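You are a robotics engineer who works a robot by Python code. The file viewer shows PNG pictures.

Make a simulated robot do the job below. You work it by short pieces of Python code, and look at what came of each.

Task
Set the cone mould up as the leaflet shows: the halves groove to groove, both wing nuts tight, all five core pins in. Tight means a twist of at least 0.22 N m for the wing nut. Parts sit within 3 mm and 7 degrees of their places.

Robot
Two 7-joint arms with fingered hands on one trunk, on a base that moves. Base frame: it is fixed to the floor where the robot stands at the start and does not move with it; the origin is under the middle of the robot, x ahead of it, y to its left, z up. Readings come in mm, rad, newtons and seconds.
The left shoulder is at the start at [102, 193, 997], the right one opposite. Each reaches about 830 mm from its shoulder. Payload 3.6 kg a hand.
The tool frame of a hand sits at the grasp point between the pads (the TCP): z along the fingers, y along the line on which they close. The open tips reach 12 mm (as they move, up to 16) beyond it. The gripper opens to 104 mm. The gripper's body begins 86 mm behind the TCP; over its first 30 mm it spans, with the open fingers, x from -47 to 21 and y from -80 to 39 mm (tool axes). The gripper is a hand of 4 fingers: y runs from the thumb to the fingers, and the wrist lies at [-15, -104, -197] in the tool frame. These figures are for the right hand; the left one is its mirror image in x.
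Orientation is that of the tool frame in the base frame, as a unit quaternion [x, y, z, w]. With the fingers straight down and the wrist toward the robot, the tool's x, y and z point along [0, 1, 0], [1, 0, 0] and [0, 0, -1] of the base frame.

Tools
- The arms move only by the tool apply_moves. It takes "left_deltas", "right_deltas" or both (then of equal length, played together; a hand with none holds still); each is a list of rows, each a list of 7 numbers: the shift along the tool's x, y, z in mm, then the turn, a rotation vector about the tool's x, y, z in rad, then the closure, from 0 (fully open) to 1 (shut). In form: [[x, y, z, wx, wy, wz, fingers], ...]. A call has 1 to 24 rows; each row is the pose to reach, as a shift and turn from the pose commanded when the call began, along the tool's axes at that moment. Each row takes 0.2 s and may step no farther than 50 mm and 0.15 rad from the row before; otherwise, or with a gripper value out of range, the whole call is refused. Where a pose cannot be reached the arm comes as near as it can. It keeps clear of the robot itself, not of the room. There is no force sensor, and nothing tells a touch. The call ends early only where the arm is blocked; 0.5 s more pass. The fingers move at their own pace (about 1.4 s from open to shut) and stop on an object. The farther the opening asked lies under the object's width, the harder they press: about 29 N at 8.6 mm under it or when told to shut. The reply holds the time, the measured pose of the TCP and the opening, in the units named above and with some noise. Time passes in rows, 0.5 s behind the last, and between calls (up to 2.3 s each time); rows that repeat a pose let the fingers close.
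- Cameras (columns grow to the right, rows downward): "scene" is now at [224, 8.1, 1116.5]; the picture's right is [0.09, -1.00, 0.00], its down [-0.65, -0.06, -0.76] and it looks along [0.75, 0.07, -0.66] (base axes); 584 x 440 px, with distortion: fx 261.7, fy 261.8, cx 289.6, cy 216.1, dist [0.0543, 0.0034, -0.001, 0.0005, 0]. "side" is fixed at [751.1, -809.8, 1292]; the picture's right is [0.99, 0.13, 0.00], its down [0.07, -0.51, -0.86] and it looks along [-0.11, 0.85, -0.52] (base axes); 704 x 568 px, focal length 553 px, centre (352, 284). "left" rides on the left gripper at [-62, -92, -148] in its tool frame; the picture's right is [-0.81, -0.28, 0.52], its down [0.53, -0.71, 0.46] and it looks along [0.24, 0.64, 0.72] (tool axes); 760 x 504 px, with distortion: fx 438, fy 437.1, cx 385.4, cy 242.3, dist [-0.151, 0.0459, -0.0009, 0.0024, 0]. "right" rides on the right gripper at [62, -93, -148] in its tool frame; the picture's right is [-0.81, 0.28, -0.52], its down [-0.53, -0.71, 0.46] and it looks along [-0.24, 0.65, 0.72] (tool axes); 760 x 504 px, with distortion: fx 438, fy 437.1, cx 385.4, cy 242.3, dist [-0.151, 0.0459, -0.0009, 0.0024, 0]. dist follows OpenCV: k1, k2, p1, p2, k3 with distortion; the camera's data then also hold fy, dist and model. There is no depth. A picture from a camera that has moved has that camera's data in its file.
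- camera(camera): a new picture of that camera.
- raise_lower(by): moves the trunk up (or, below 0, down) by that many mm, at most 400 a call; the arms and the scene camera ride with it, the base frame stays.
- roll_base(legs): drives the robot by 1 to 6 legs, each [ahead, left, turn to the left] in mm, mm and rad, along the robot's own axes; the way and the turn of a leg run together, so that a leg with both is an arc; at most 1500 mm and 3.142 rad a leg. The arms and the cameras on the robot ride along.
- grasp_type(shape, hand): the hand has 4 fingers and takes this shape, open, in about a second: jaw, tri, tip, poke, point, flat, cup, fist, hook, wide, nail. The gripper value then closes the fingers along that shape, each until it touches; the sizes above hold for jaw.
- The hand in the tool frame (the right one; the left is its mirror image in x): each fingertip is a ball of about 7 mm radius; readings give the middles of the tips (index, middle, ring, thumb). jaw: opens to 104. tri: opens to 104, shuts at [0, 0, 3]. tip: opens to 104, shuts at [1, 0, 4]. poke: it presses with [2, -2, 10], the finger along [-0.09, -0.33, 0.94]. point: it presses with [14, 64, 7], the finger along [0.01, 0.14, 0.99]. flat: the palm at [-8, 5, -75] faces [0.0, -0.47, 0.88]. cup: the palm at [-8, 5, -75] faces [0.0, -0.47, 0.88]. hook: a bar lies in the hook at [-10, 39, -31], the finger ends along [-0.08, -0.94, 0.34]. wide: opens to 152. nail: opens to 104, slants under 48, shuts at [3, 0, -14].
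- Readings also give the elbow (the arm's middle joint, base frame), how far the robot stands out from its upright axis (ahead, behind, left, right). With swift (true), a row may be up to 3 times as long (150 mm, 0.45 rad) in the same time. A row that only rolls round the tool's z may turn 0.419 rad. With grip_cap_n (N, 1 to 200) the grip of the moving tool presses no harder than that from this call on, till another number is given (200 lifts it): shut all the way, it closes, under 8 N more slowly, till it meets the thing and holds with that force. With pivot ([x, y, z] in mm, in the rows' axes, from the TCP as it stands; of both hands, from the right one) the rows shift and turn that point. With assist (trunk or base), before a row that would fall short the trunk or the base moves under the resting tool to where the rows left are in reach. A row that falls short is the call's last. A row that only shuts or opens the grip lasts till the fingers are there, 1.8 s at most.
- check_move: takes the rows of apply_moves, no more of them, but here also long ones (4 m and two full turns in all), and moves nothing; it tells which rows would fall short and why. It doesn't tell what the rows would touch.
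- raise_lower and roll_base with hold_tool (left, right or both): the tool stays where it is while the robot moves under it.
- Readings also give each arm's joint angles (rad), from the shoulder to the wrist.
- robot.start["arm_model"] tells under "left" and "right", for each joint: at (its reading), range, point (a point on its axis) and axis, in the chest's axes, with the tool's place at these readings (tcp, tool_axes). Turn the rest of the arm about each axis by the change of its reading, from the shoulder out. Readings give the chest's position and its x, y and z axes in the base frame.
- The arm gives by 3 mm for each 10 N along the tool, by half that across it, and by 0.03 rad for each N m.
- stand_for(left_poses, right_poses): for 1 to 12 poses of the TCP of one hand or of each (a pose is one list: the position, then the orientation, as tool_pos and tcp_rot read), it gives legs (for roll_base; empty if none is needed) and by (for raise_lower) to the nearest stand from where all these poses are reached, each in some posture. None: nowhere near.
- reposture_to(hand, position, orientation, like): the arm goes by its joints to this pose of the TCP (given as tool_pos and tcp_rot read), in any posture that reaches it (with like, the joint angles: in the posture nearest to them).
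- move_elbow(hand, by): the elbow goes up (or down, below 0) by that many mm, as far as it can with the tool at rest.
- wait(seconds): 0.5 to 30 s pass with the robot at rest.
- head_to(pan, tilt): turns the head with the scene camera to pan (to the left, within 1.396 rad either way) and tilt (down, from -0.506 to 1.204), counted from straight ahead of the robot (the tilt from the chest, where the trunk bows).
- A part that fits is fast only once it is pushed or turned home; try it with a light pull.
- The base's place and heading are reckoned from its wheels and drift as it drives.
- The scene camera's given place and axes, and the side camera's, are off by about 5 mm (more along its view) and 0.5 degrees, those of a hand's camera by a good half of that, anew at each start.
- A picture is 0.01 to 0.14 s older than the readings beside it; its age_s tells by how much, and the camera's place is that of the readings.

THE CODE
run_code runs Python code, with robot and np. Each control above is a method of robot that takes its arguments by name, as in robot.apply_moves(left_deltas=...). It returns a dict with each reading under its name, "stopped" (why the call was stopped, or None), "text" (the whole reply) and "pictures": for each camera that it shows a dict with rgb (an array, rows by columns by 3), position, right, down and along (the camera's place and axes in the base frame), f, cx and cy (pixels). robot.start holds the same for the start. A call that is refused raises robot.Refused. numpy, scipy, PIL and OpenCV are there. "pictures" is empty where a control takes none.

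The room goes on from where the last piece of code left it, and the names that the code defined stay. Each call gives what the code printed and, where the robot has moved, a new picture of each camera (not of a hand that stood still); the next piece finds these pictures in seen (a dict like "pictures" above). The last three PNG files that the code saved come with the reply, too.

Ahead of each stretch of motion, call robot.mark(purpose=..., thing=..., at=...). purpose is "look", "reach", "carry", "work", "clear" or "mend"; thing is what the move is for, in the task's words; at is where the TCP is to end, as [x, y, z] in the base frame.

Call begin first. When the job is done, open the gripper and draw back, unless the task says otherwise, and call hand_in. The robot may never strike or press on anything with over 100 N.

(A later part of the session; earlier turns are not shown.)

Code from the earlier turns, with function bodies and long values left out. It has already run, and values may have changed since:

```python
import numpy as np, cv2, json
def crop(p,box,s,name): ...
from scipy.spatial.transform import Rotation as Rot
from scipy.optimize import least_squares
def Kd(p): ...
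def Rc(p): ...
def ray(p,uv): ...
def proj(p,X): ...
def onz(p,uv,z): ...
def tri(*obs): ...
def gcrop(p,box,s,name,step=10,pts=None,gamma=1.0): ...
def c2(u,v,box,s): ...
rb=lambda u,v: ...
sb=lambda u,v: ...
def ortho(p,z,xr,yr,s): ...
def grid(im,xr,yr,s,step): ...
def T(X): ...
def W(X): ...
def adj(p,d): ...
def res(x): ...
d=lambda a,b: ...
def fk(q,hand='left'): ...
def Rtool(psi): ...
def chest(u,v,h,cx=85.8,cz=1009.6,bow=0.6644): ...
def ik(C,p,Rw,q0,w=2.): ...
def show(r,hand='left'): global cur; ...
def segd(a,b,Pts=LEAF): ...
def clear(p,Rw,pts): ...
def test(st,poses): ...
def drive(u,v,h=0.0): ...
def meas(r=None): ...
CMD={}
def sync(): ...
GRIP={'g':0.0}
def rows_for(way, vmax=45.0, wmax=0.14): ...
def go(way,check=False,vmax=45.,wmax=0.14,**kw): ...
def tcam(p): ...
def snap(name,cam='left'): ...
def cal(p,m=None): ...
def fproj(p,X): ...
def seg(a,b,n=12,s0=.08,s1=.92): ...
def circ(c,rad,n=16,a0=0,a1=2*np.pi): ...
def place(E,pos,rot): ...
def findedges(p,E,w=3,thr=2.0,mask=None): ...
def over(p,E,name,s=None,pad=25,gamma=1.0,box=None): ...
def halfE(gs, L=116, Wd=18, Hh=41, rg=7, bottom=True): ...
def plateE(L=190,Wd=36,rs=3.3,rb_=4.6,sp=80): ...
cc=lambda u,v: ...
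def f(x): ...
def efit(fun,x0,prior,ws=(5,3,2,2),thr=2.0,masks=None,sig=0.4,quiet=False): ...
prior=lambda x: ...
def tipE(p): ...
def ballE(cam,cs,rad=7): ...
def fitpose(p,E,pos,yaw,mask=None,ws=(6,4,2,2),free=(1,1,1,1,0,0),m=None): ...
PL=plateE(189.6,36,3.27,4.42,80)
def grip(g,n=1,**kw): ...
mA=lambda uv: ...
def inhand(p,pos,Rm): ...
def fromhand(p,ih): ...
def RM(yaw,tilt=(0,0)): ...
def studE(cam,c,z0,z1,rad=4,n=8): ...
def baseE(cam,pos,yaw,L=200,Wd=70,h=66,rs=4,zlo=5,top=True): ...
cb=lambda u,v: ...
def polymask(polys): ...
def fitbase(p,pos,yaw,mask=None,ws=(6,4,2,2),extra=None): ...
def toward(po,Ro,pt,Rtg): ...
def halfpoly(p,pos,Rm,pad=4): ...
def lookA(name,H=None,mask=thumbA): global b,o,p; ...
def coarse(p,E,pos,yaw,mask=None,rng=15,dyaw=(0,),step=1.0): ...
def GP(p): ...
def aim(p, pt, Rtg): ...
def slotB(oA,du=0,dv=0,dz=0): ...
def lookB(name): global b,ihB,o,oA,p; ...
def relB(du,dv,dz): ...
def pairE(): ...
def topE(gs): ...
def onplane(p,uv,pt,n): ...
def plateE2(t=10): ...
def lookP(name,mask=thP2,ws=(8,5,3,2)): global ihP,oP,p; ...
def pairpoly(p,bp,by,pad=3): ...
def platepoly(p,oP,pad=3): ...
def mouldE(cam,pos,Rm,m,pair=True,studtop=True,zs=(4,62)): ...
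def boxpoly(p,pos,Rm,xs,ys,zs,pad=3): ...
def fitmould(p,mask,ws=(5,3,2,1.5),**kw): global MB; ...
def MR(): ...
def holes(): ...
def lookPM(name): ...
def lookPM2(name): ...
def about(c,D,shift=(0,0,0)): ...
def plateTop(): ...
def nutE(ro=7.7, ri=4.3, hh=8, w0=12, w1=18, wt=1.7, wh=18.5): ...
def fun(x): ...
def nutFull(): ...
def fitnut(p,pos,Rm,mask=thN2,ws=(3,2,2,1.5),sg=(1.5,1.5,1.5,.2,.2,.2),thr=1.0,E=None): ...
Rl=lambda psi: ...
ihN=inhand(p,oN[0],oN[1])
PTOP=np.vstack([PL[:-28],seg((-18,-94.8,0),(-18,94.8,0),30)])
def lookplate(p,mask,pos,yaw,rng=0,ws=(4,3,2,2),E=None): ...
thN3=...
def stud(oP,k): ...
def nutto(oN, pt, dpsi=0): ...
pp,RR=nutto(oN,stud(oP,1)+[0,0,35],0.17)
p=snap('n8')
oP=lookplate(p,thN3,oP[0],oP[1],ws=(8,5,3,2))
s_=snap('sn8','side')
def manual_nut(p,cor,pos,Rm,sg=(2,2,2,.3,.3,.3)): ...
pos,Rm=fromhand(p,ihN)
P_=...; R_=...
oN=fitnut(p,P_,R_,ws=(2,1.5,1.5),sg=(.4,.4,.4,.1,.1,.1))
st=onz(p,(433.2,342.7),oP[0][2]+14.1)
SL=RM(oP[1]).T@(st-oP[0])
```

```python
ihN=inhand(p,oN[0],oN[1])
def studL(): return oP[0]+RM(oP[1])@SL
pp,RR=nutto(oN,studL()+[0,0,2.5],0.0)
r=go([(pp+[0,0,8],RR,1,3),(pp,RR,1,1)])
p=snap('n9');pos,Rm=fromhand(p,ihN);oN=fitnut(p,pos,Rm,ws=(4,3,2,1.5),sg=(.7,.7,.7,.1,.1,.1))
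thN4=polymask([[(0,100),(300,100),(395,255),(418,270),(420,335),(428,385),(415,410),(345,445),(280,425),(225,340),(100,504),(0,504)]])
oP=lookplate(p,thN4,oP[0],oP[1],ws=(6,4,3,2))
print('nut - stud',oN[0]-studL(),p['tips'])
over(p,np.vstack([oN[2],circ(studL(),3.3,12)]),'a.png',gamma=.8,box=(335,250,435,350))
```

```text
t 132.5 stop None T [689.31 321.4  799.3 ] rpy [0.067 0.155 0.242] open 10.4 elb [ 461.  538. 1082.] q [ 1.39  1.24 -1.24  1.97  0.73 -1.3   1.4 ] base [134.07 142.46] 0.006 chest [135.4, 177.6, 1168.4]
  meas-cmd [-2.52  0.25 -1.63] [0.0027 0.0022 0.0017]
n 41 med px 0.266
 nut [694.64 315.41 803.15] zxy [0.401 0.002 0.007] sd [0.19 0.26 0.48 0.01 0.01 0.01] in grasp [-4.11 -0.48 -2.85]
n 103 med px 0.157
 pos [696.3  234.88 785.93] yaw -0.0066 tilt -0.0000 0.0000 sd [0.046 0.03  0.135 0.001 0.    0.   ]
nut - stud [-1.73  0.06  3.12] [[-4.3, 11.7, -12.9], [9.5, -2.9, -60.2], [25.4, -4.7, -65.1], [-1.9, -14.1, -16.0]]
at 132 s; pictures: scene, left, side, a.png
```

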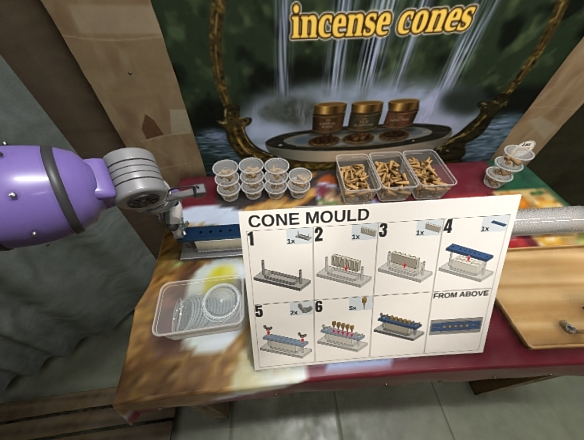

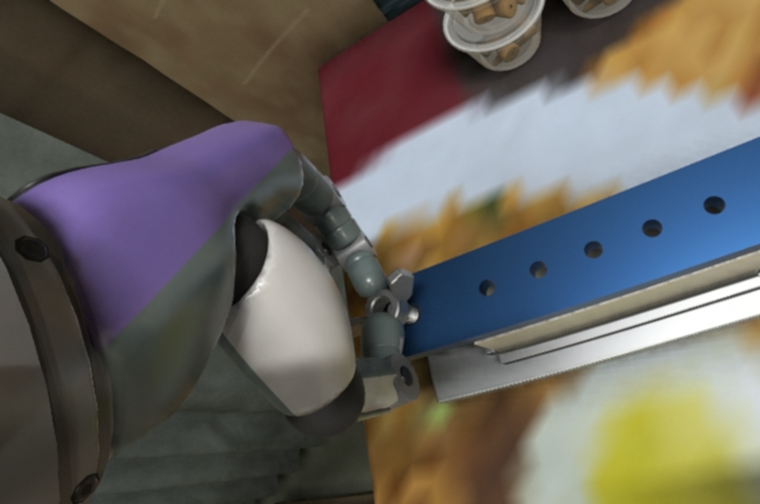

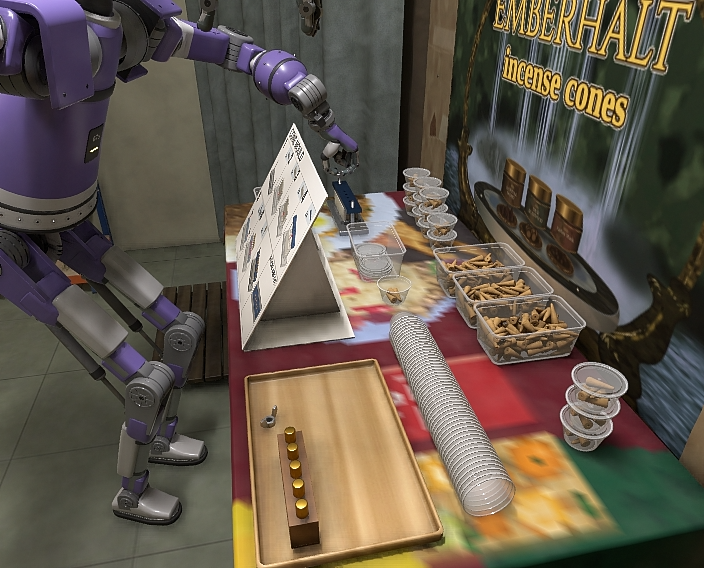

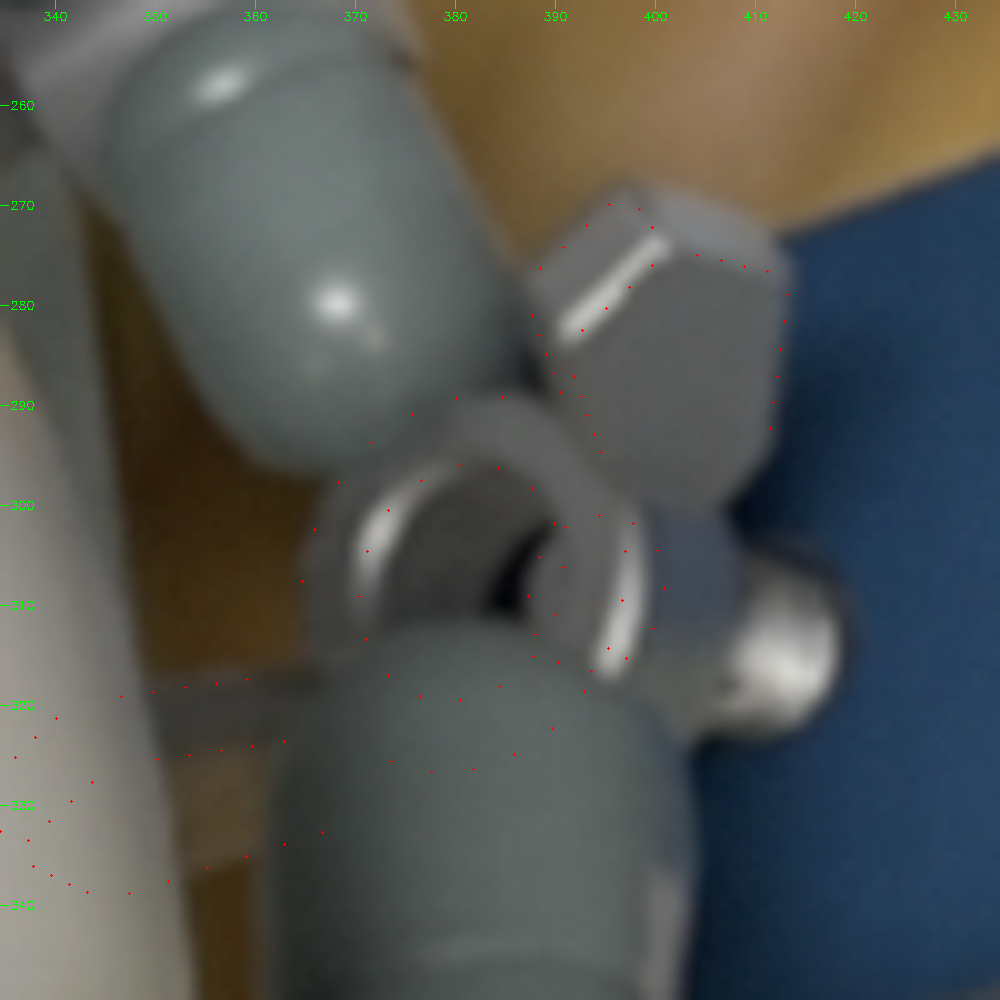

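```python
ihN=inhand(p,oN[0],oN[1])
c0=CMD['p'].copy()
r=go([(c0+[1.6,0,-1.8],CMD['R'],1,1),(c0+[1.6,0,-6.5],CMD['R'],1,3)])
def lookN(name,ws=(4,3,2,1.5),sg=(.7,.7,.7,.1,.1,.1),st=None):
    global p,oN,oP,ihN
    p=snap(name);pos,Rm=fromhand(p,ihN);oN=fitnut(p,pos,Rm,ws=ws,sg=sg)
    oP=lookplate(p,thN4,oP[0],oP[1],ws=(6,4,3,2))
    s_=(st or studL)()
    print('nut - stud',oN[0]-s_,p['tips'])
    over(p,np.vstack([oN[2],circ(s_,3.3,12)]),'a.png',gamma=.8,box=(335,250,435,350))
lookN('n10')
```

```text
t 133.7 stop None T [691.79 322.12 793.1 ] rpy [0.065 0.154 0.242] open 10.4 elb [ 461.  535. 1079.] q [ 1.38  1.23 -1.25  1.94  0.72 -1.29  1.4 ] base [134.07 142.46] 0.006 chest [135.4, 177.7, 1168.4]
  meas-cmd [-1.64  0.97 -1.33] [0.0013 0.0008 0.0018]
n 48 med px 0.232
 nut [697.23 315.21 796.11] zxy [ 0.41  -0.013 -0.044] sd [0.19 0.26 0.49 0.01 0.01 0.01] in grasp [-4.53  0.01 -2.96]
n 101 med px 0.18
 pos [696.03 234.68 786.28] yaw -0.0037 tilt -0.0000 0.0000 sd [0.043 0.029 0.125 0.001 0.    0.   ]
nut - stud [ 1.36  0.07 -4.27] [[-4.3, 11.7, -12.9], [9.5, -2.9, -60.2], [25.4, -4.7, -65.1], [-1.9, -14.1, -16.0]]
at 134 s; pictures: scene, left, side, a.png
```

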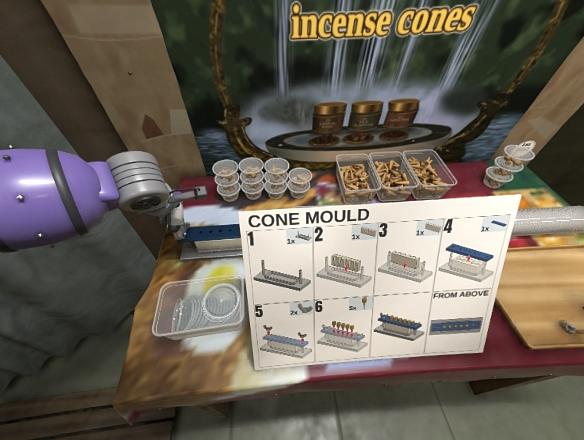

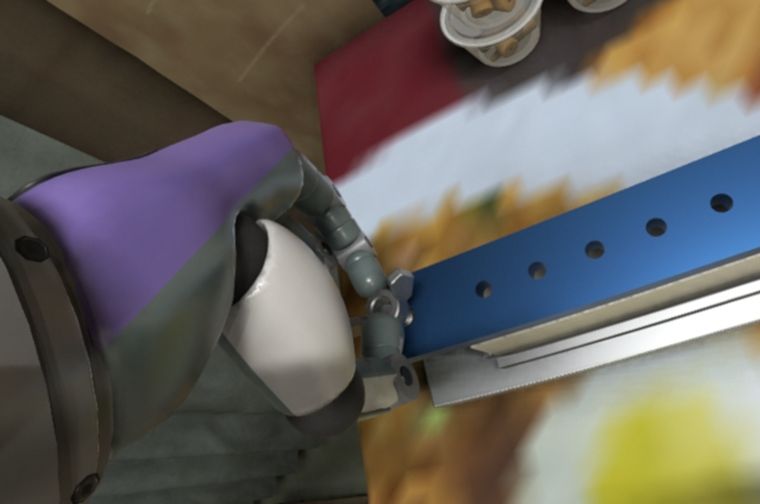

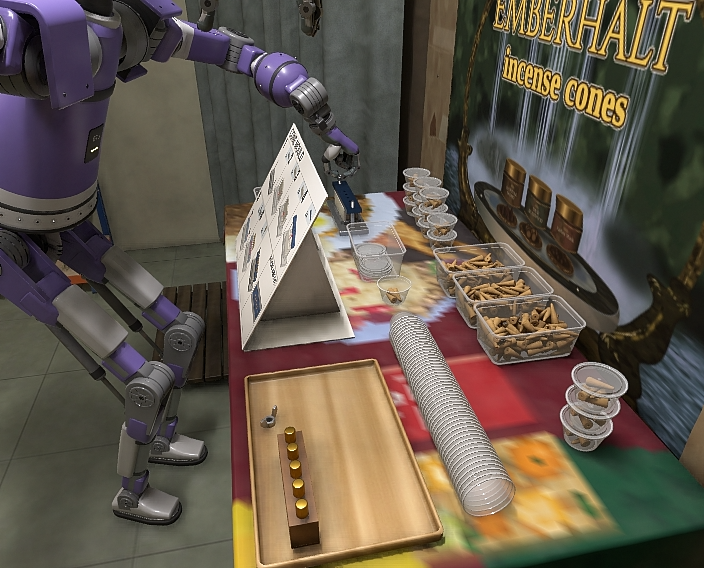

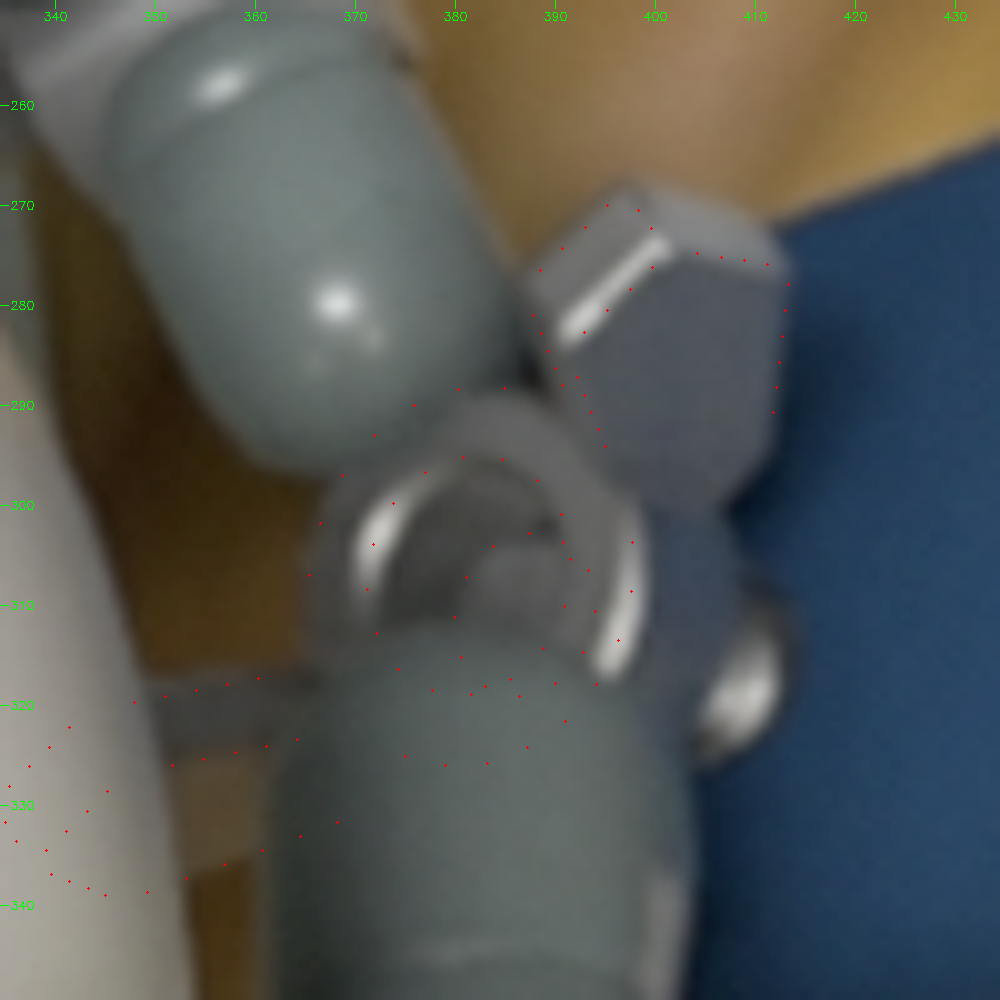

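```python
c0=CMD['p'].copy()
r=go([(c0+[-0.9,0,-4],CMD['R'],1,3)])
lookN('n11')
```

```text
t 134.7 stop None T [692.16 321.67 788.5 ] rpy [0.065 0.154 0.242] open 10.4 elb [ 462.  532. 1078.] q [ 1.37  1.23 -1.25  1.94  0.71 -1.28  1.4 ] base [134.07 142.46] 0.006 chest [135.5, 177.7, 1168.4]
  meas-cmd [-0.36  0.52 -1.93] [0.0013 0.0008 0.0018]
n 48 med px 0.229
 nut [694.96 315.62 792.79] zxy [ 0.416  0.003 -0.037] sd [0.19 0.26 0.48 0.01 0.01 0.  ] in grasp [-4.12 -0.56 -3.03]
n 100 med px 0.161
 pos [695.01 234.99 785.96] yaw -0.0036 tilt -0.0000 0.0000 sd [0.043 0.028 0.121 0.001 0.    0.   ]
nut - stud [ 0.11  0.16 -7.26] [[-4.3, 11.7, -12.9], [9.5, -2.9, -60.2], [25.4, -4.7, -65.1], [-1.9, -14.1, -16.0]]
at 135 s; pictures: scene, left, side, a.png
```

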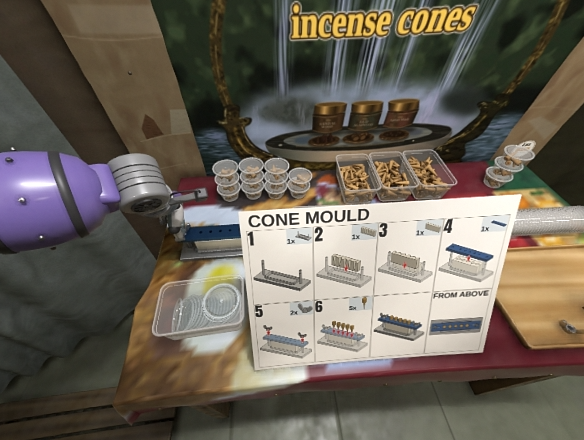

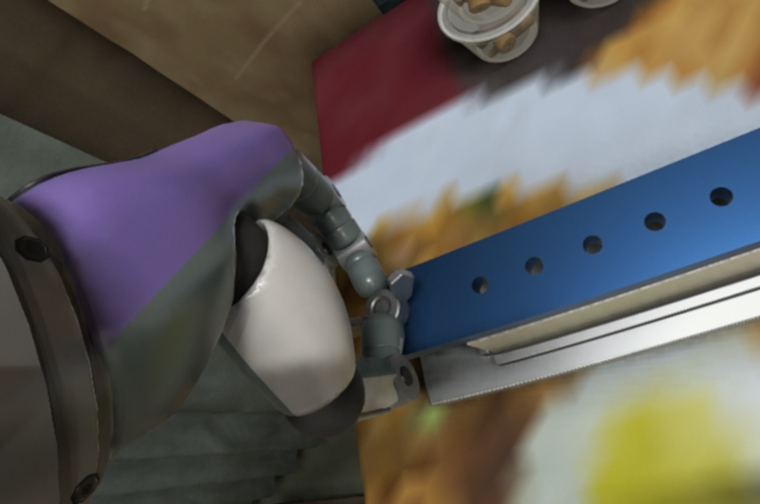

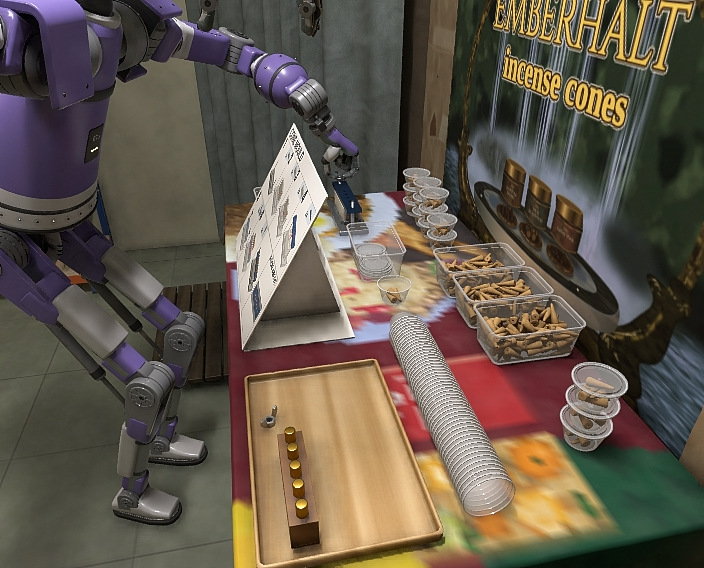

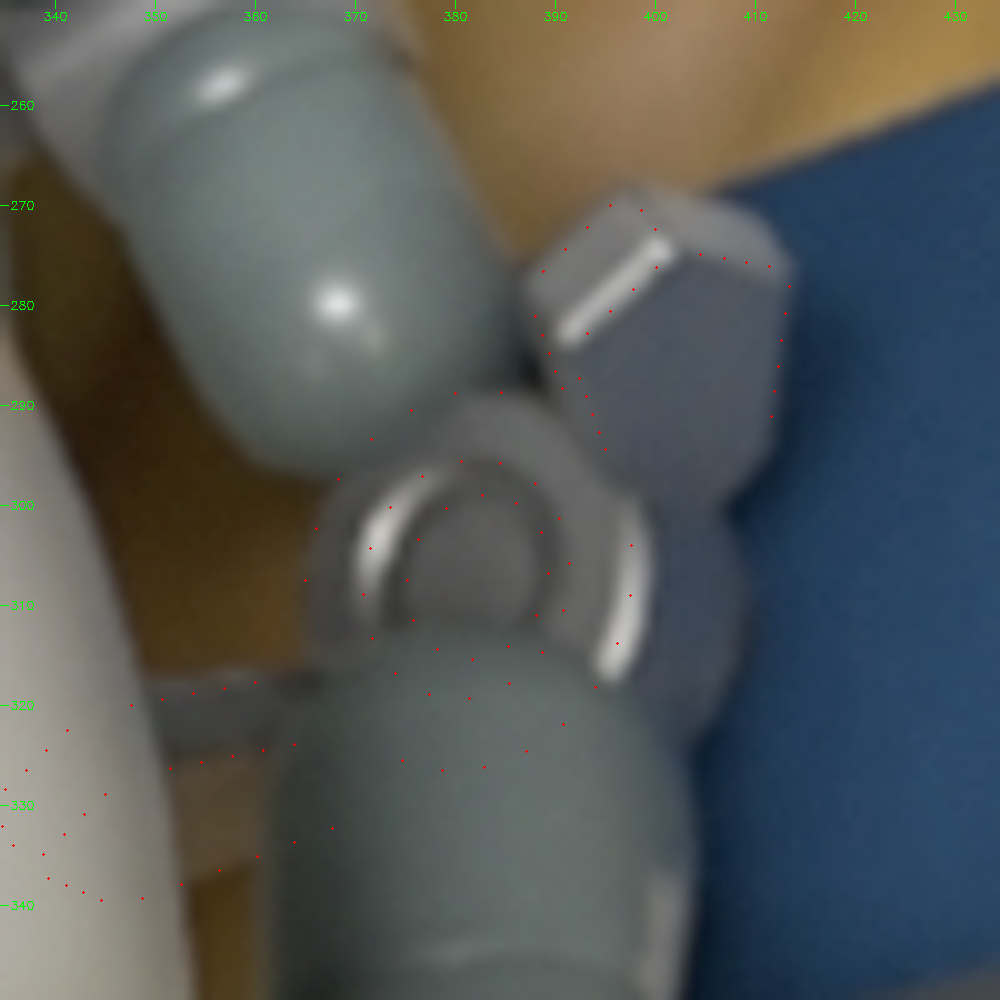

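```python
c0=CMD['p'].copy()
r=go([(c0+[0,0,-4.5],CMD['R'],1,3)])
lookN('n12')
```

```text
t 135.5 stop None T [691.55 320.83 788.3 ] rpy [0.065 0.149 0.24 ] open 11.0 elb [ 459.  531. 1081.] q [ 1.36  1.23 -1.25  1.94  0.71 -1.28  1.41] base [133.97 142.5 ] 0.006 chest [134.9, 177.4, 1168.5]
  meas-cmd [-0.98 -0.32  2.37] [ 0.0023 -0.0035 -0.0001]
n 43 med px 0.238
 nut [695.5  315.09 792.78] zxy [ 0.411  0.004 -0.032] sd [0.19 0.26 0.48 0.01 0.01 0.01] in grasp [-4.24 -0.84 -3.06]
n 100 med px 0.153
 pos [695.29 234.42 786.86] yaw -0.0045 tilt -0.0000 0.0000 sd [0.043 0.029 0.121 0.001 0.    0.   ]
nut - stud [ 0.31  0.2  -8.19] [[-3.5, 11.4, -13.2], [9.5, -2.9, -60.2], [25.4, -4.7, -65.1], [-1.9, -14.1, -16.0]]
at 136 s; pictures: scene, side, a.png
```

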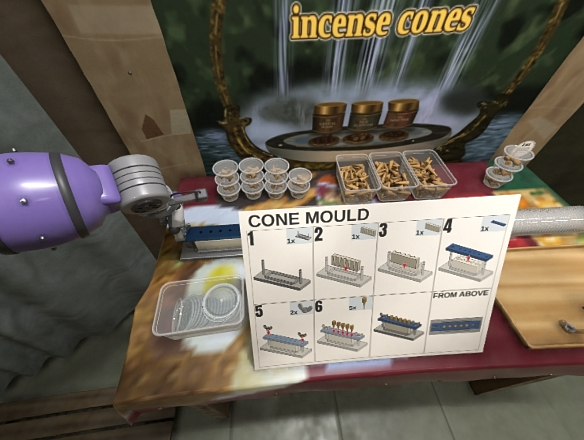

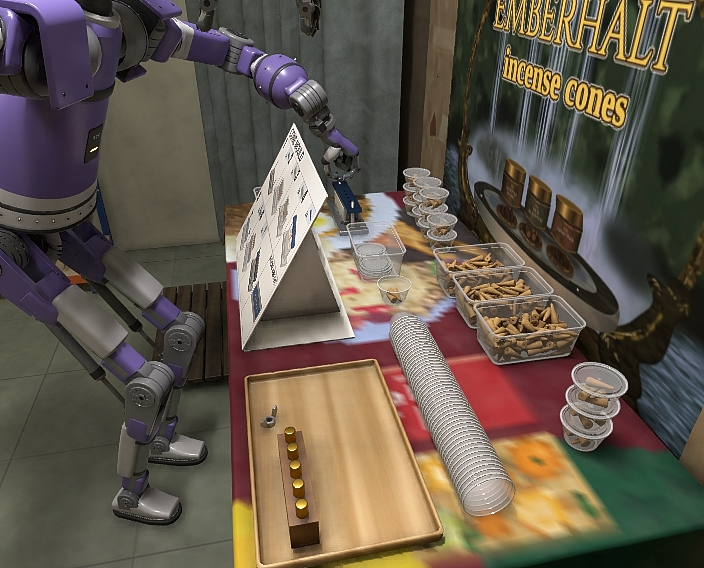

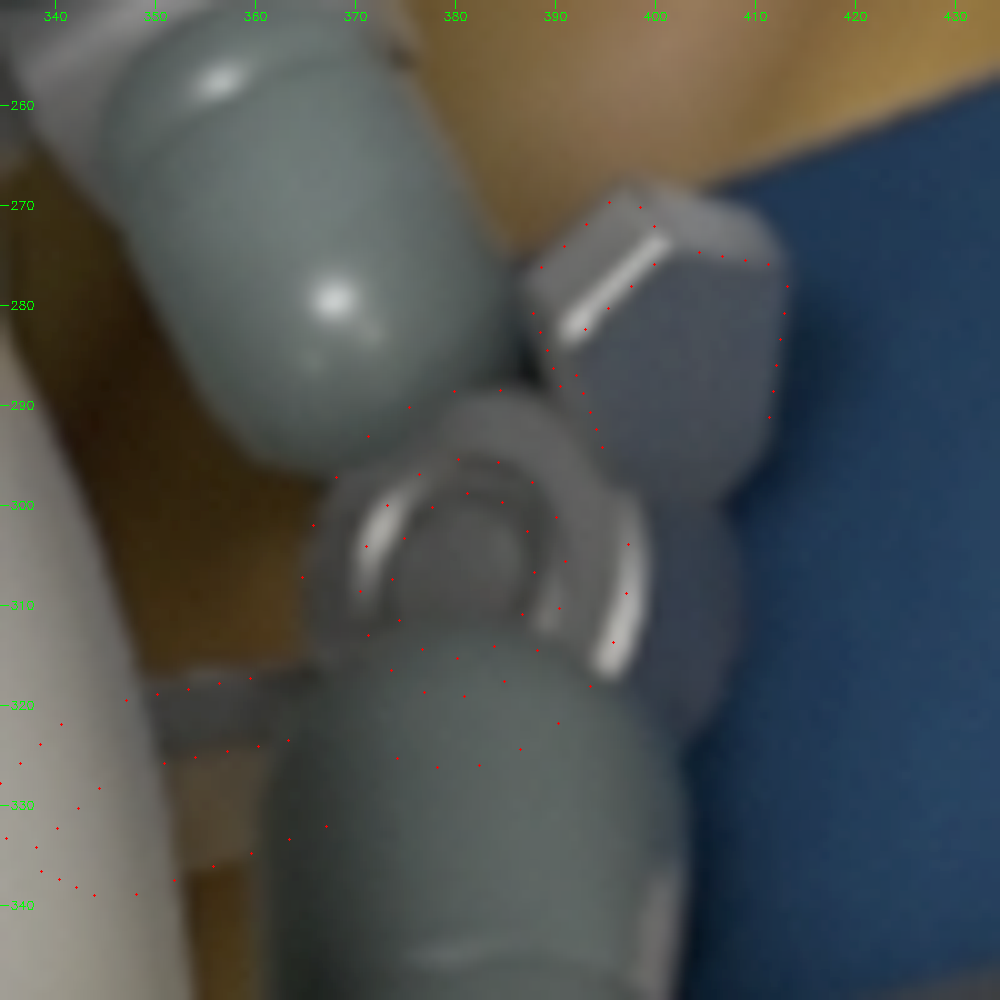

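```python
ihN=inhand(p,oN[0],oN[1])
def turnway(piv,ang,n,dz0=0,dz1=0,g=1):
    way=[]
    for i in range(1,n+1):
        s=i/n;D=Rot.from_euler('z',ang*s).as_matrix()
        way.append((piv+D@(CMD['p']-piv)+[0,0,dz0+(dz1-dz0)*s],D@CMD['R'],g,1))
    return way
piv=CMD['p']+CMD['R']@np.array([-4.2,-.7,-3.])
way=turnway(piv,-3.0,22,1.6,0.8)
go(way,check=True)
```

```text
22 every row is in reach
left fingertips at the last pose, as now bent (base frame): [[539.0, 518.0, 797.0], [550.0, 516.0, 845.0], [561.0, 504.0, 852.0], [558.0, 534.0, 804.0]]
at 136 s; pictures: scene, side
```

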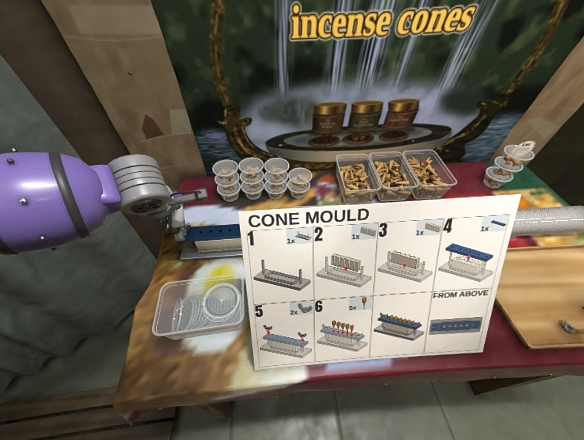

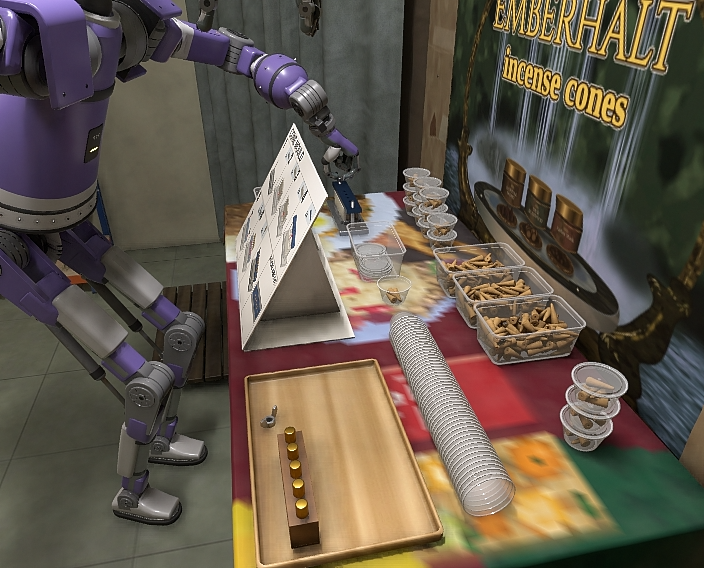

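```python
robot.mark(purpose='work',thing='wing nut',at=list(W(CMD['p'])))
r=go(turnway(piv,-1.5,11,1.5,1.2))
p=snap('n13')
gcrop(p,(335,250,435,350),10,'b.png',gamma=.8)
PALL=np.vstack([PL[:-28],seg((-18,-94.8,0),(-18,94.8,0),30)])
pos,Rm=fromhand(p,ihN);oN=fitnut(p,pos,Rm,ws=(4,3,2,1.5),sg=(.7,.7,.7,.1,.1,.1))
oP2=lookplate(p,thN4,oP[0],oP[1],rng=6,ws=(4,3,2))
over(p,np.vstack([oN[2],oP2[3][0][1]]),'a.png',gamma=.8)
print(oN[0]-(oP2[0]+RM(oP2[1])@SL))
```

```text
t 138.1 stop None T [697.98 318.9  788.1 ] rpy [ 0.059  0.151 -1.263] open 10.9 elb [ 455.  545. 1095.] q [ 1.46  1.29 -1.31  1.66  1.67 -0.81 -0.73] base [134.07 142.46] 0.006 chest [136.4, 179.2, 1166.9]
  meas-cmd [0.42 1.   0.97] [-0.003   0.0037 -0.0021]
n 42 med px 0.294
 nut [692.9  313.53 791.82] zxy [-0.952 -0.043 -0.038] sd [0.27 0.18 0.48 0.01 0.01 0.01] in grasp [-3.32 -0.36 -2.97]
coarse (np.float64(1405.2653486543054), np.float64(-3.0), np.float64(-1.0), 0)
n 103 med px 0.202
 pos [692.07 233.48 786.67] yaw -0.0070 tilt -0.0000 0.0000 sd [0.096 0.155 0.191 0.001 0.    0.   ]
[ 0.71 -0.42 -8.95]
at 138 s; pictures: scene, left, side, b.png, a.png
```

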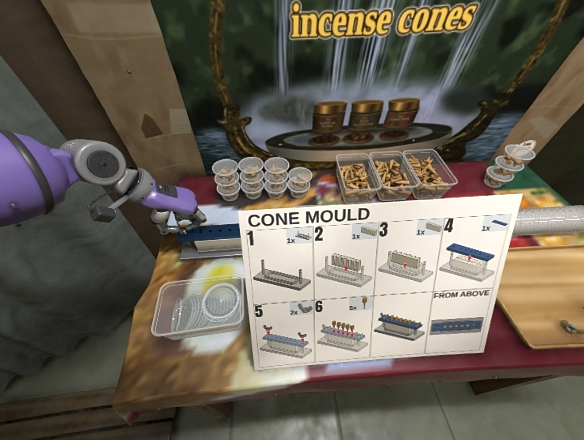

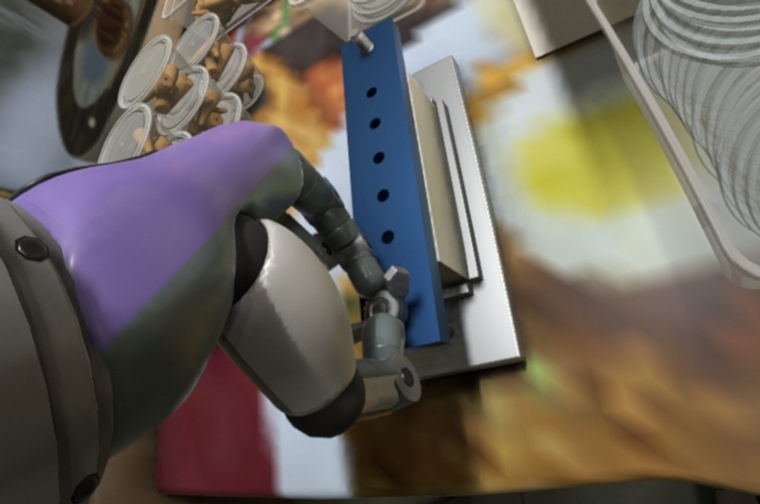

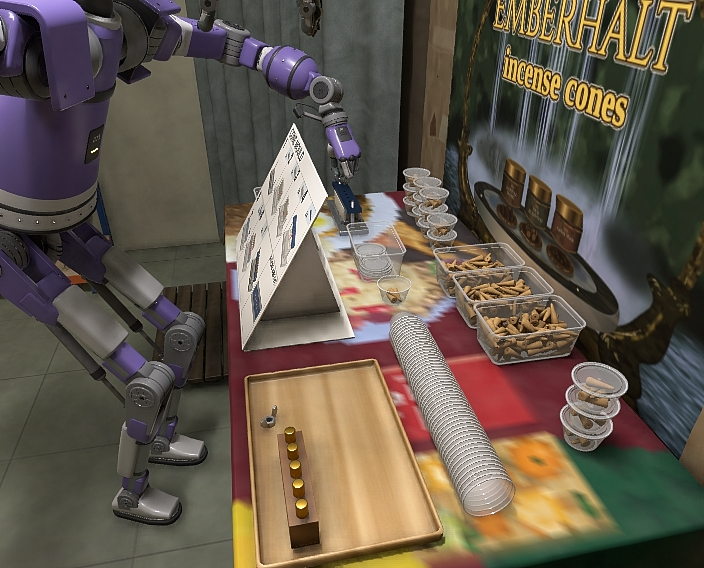

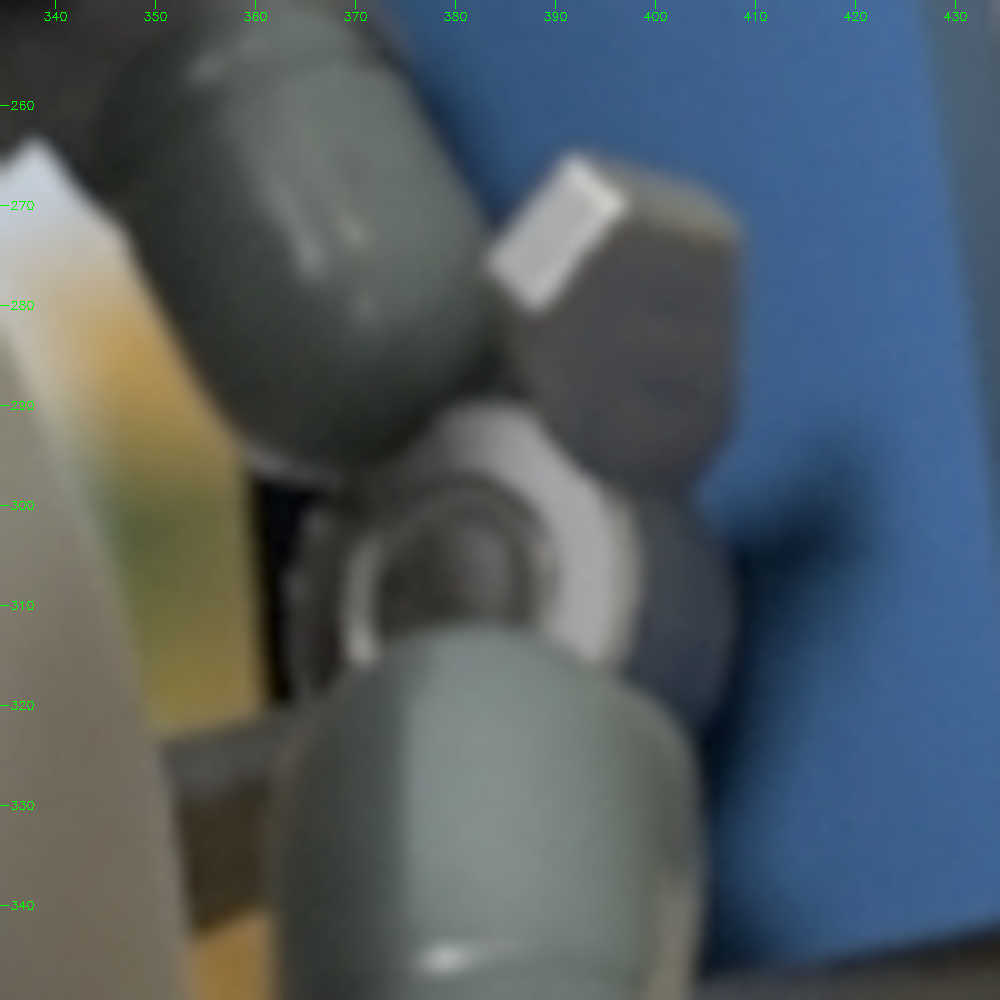

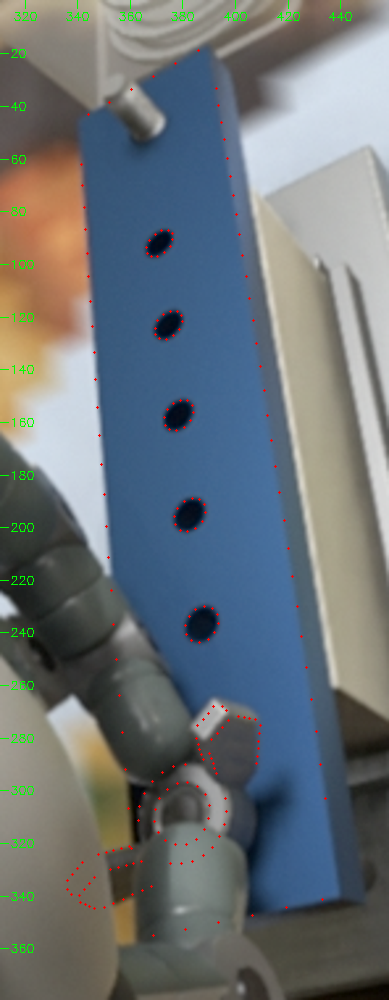

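```python
ihN=inhand(p,oN[0],oN[1])
r=go(turnway(piv,-1.5,11,-0.1,-0.7))
p=snap('n14')
gcrop(p,(335,250,435,350),10,'b.png',gamma=.8)
pos,Rm=fromhand(p,ihN);oN=fitnut(p,pos,Rm,ws=(4,3,2,1.5),sg=(.7,.7,.7,.1,.1,.1))
thN5=polymask([[(0,100),(300,100),(395,255),(418,270),(420,335),(428,385),(415,410),(345,445),(280,425),(225,340),(100,504),(0,504)]])
over(p,np.vstack([oN[2],place(PTOP,oP2[0],oP2[1])]),'a.png',gamma=.8,box=(200,150,560,504))
```

```text
t 140.6 stop None T [694.1  313.58 788.3 ] rpy [ 0.067  0.153 -2.756] open 10.9 elb [ 514.  471. 1073.] q [ 1.59  0.98 -1.32  1.24  1.8  -1.58 -2.25] base [134.07 142.46] 0.006 chest [135.4, 178.0, 1167.8]
  meas-cmd [-0.57  0.92  1.87] [-0.0031 -0.0015  0.0037]
n 43 med px 0.342
 nut [692.63 317.45 791.66] zxy [-2.394  0.05  -0.033] sd [0.17 0.28 0.48 0.01 0.01 0.01] in grasp [-3.58 -2.31 -2.53]
at 141 s; pictures: scene, left, side, b.png, a.png
```

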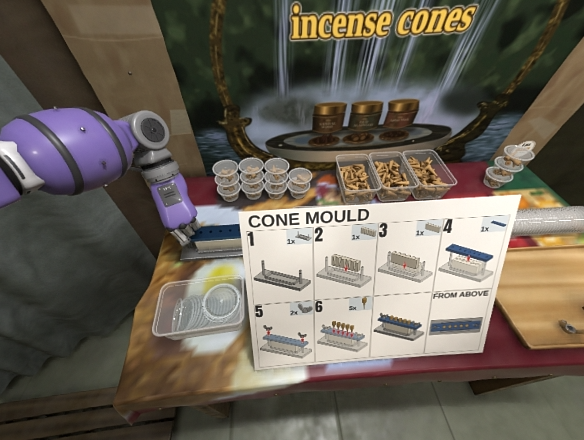

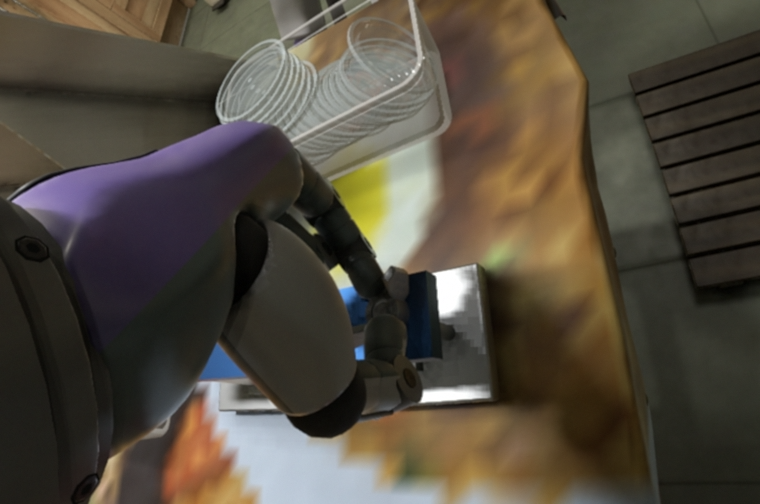

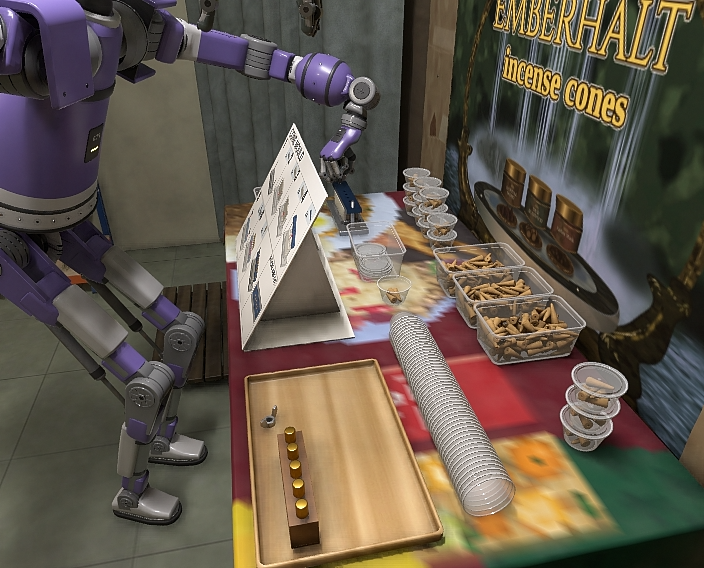

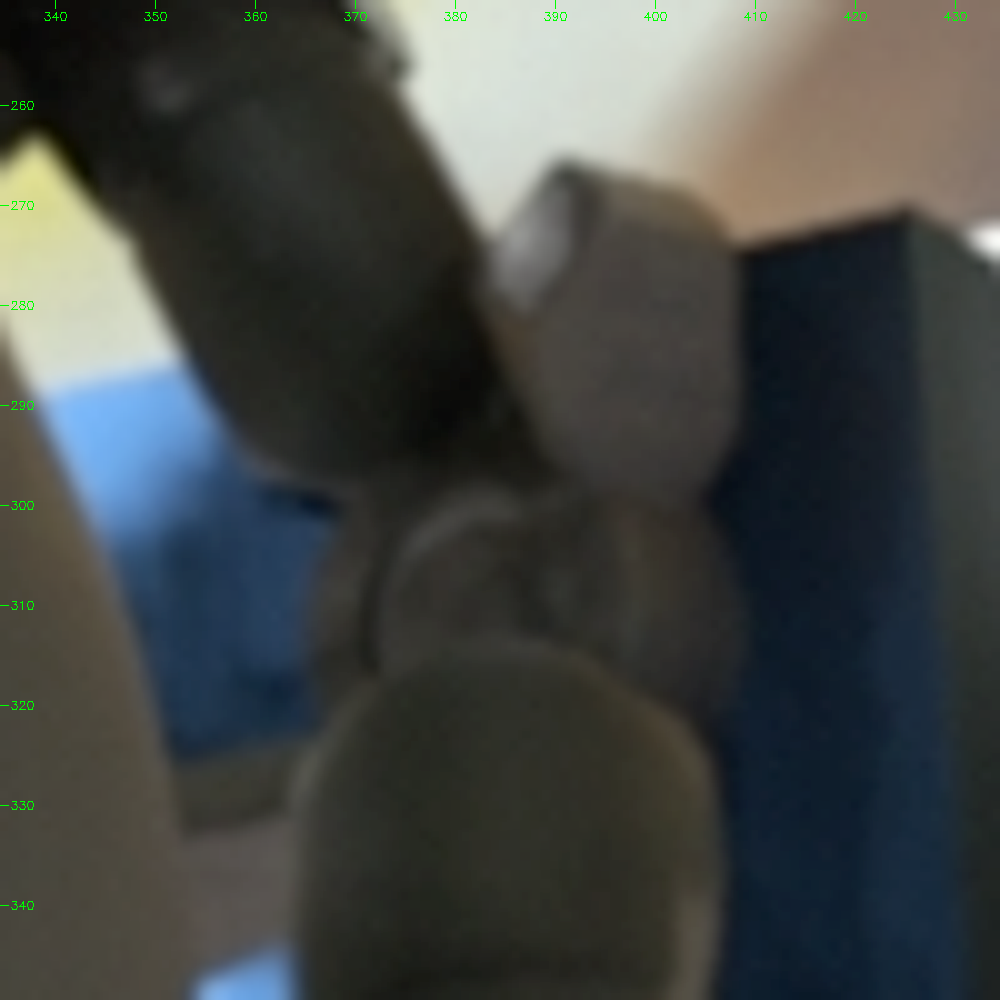

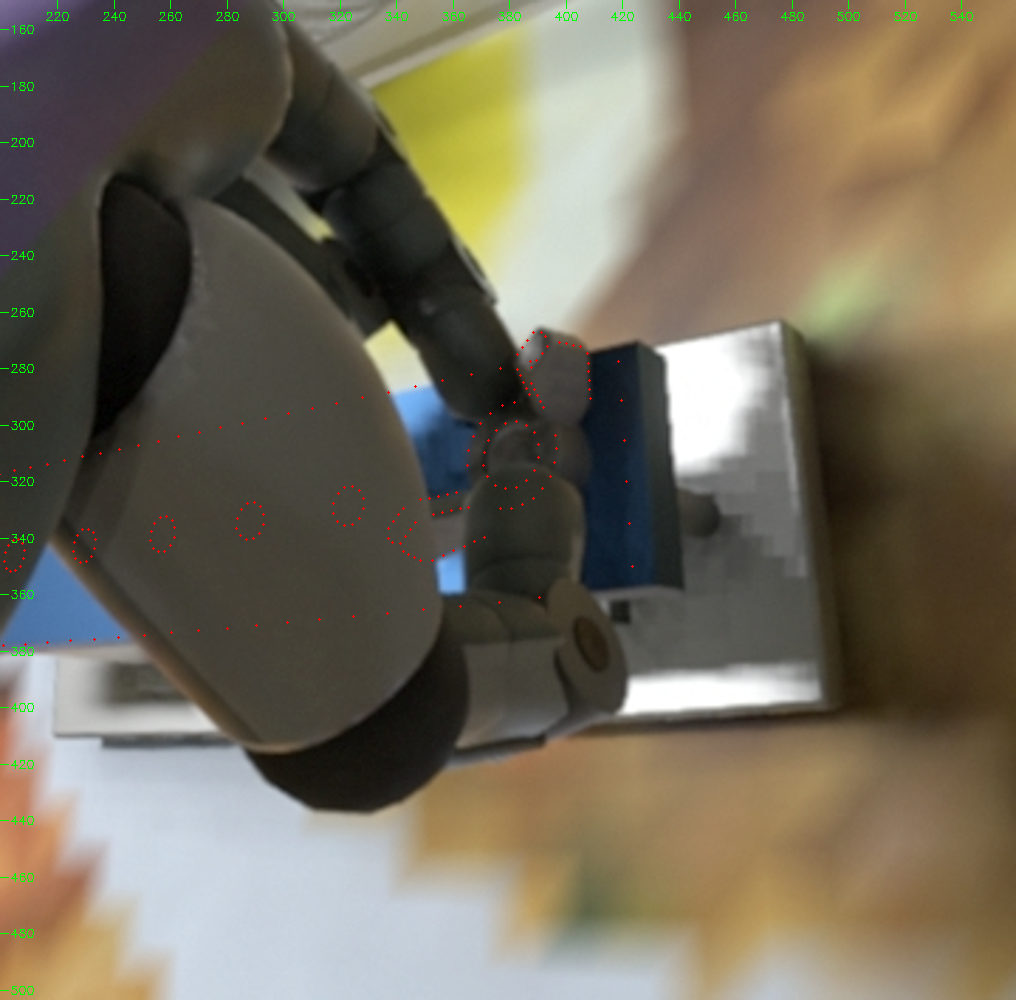

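```python
r=go([(CMD['p']+[0,0,1.5],CMD['R'],1,1)])
r=grip(0.74)
Rp=lambda psi,a=0.3:Rtool(psi)@Rot.from_rotvec([a,0,0]).as_matrix()
print(Rp(0)[:,2])
c0=CMD['p'].copy()
r=go([(c0+[0,0,25],CMD['R'],.72,1),((698,318,852),Rp(-0.6),.5)])
r=robot.grasp_type(shape='poke',hand='left');show(r);GRIP['g']=0;print(r['left_fingertips'],r['left_opening'])
p=snap('n15')
gcrop(p,(300,200,560,440),5,'a.png',gamma=.8)
s_=snap('sn15','side');gcrop(s_,(305,115,385,205),11,'b.png',gamma=.9)
```

```text
t 140.9 stop None T [694.1  313.58 788.4 ] rpy [ 0.067  0.153 -2.756] open 10.8 elb [ 514.  471. 1073.] q [ 1.59  0.98 -1.32  1.24  1.8  -1.58 -2.25] base [134.07 142.46] 0.006 chest [135.2, 178.0, 1167.8]
  meas-cmd [-0.57  0.92  0.47] [-0.0031 -0.0015  0.0037]
t 142.3 stop None T [693.52 312.83 787.9 ] rpy [ 0.066  0.151 -2.759] open 27.0 elb [ 516.  471. 1069.] q [ 1.59  0.97 -1.32  1.24  1.8  -1.58 -2.24] base [134.07 142.46] 0.006 chest [135.3, 177.9, 1167.8]
  meas-cmd [-1.15  0.17 -0.03] [-0.003   0.0012  0.001 ]
[-0.3   0.   -0.96]
t 146.2 stop None T [696.67 318.51 851.1 ] rpy [-0.007  0.301 -0.601] open 52.4 elb [ 458.  547. 1119.] q [ 1.64  1.31 -1.32  1.81  1.34 -1.09  0.25] base [134.07 142.46] 0.006 chest [137.3, 177.9, 1164.8]
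  meas-cmd [-1.33  0.51 -0.9 ] [-0.005   0.0049  0.0011]
t 147.8 stop None T [696.96 318.41 851.1 ] rpy [-0.006  0.3   -0.604] open 0.2 elb [ 458.  547. 1119.] q [ 1.64  1.31 -1.32  1.81  1.35 -1.09  0.25] base [134.07 142.46] 0.006 chest [137.2, 177.9, 1164.8]
[[-2.2, 5.0, 3.5], [9.2, -2.6, -40.3], [25.6, -6.3, -52.2], [-11.8, -0.2, -37.3]] 0.2
at 148 s; pictures: scene, left, side, a.png, b.png
```

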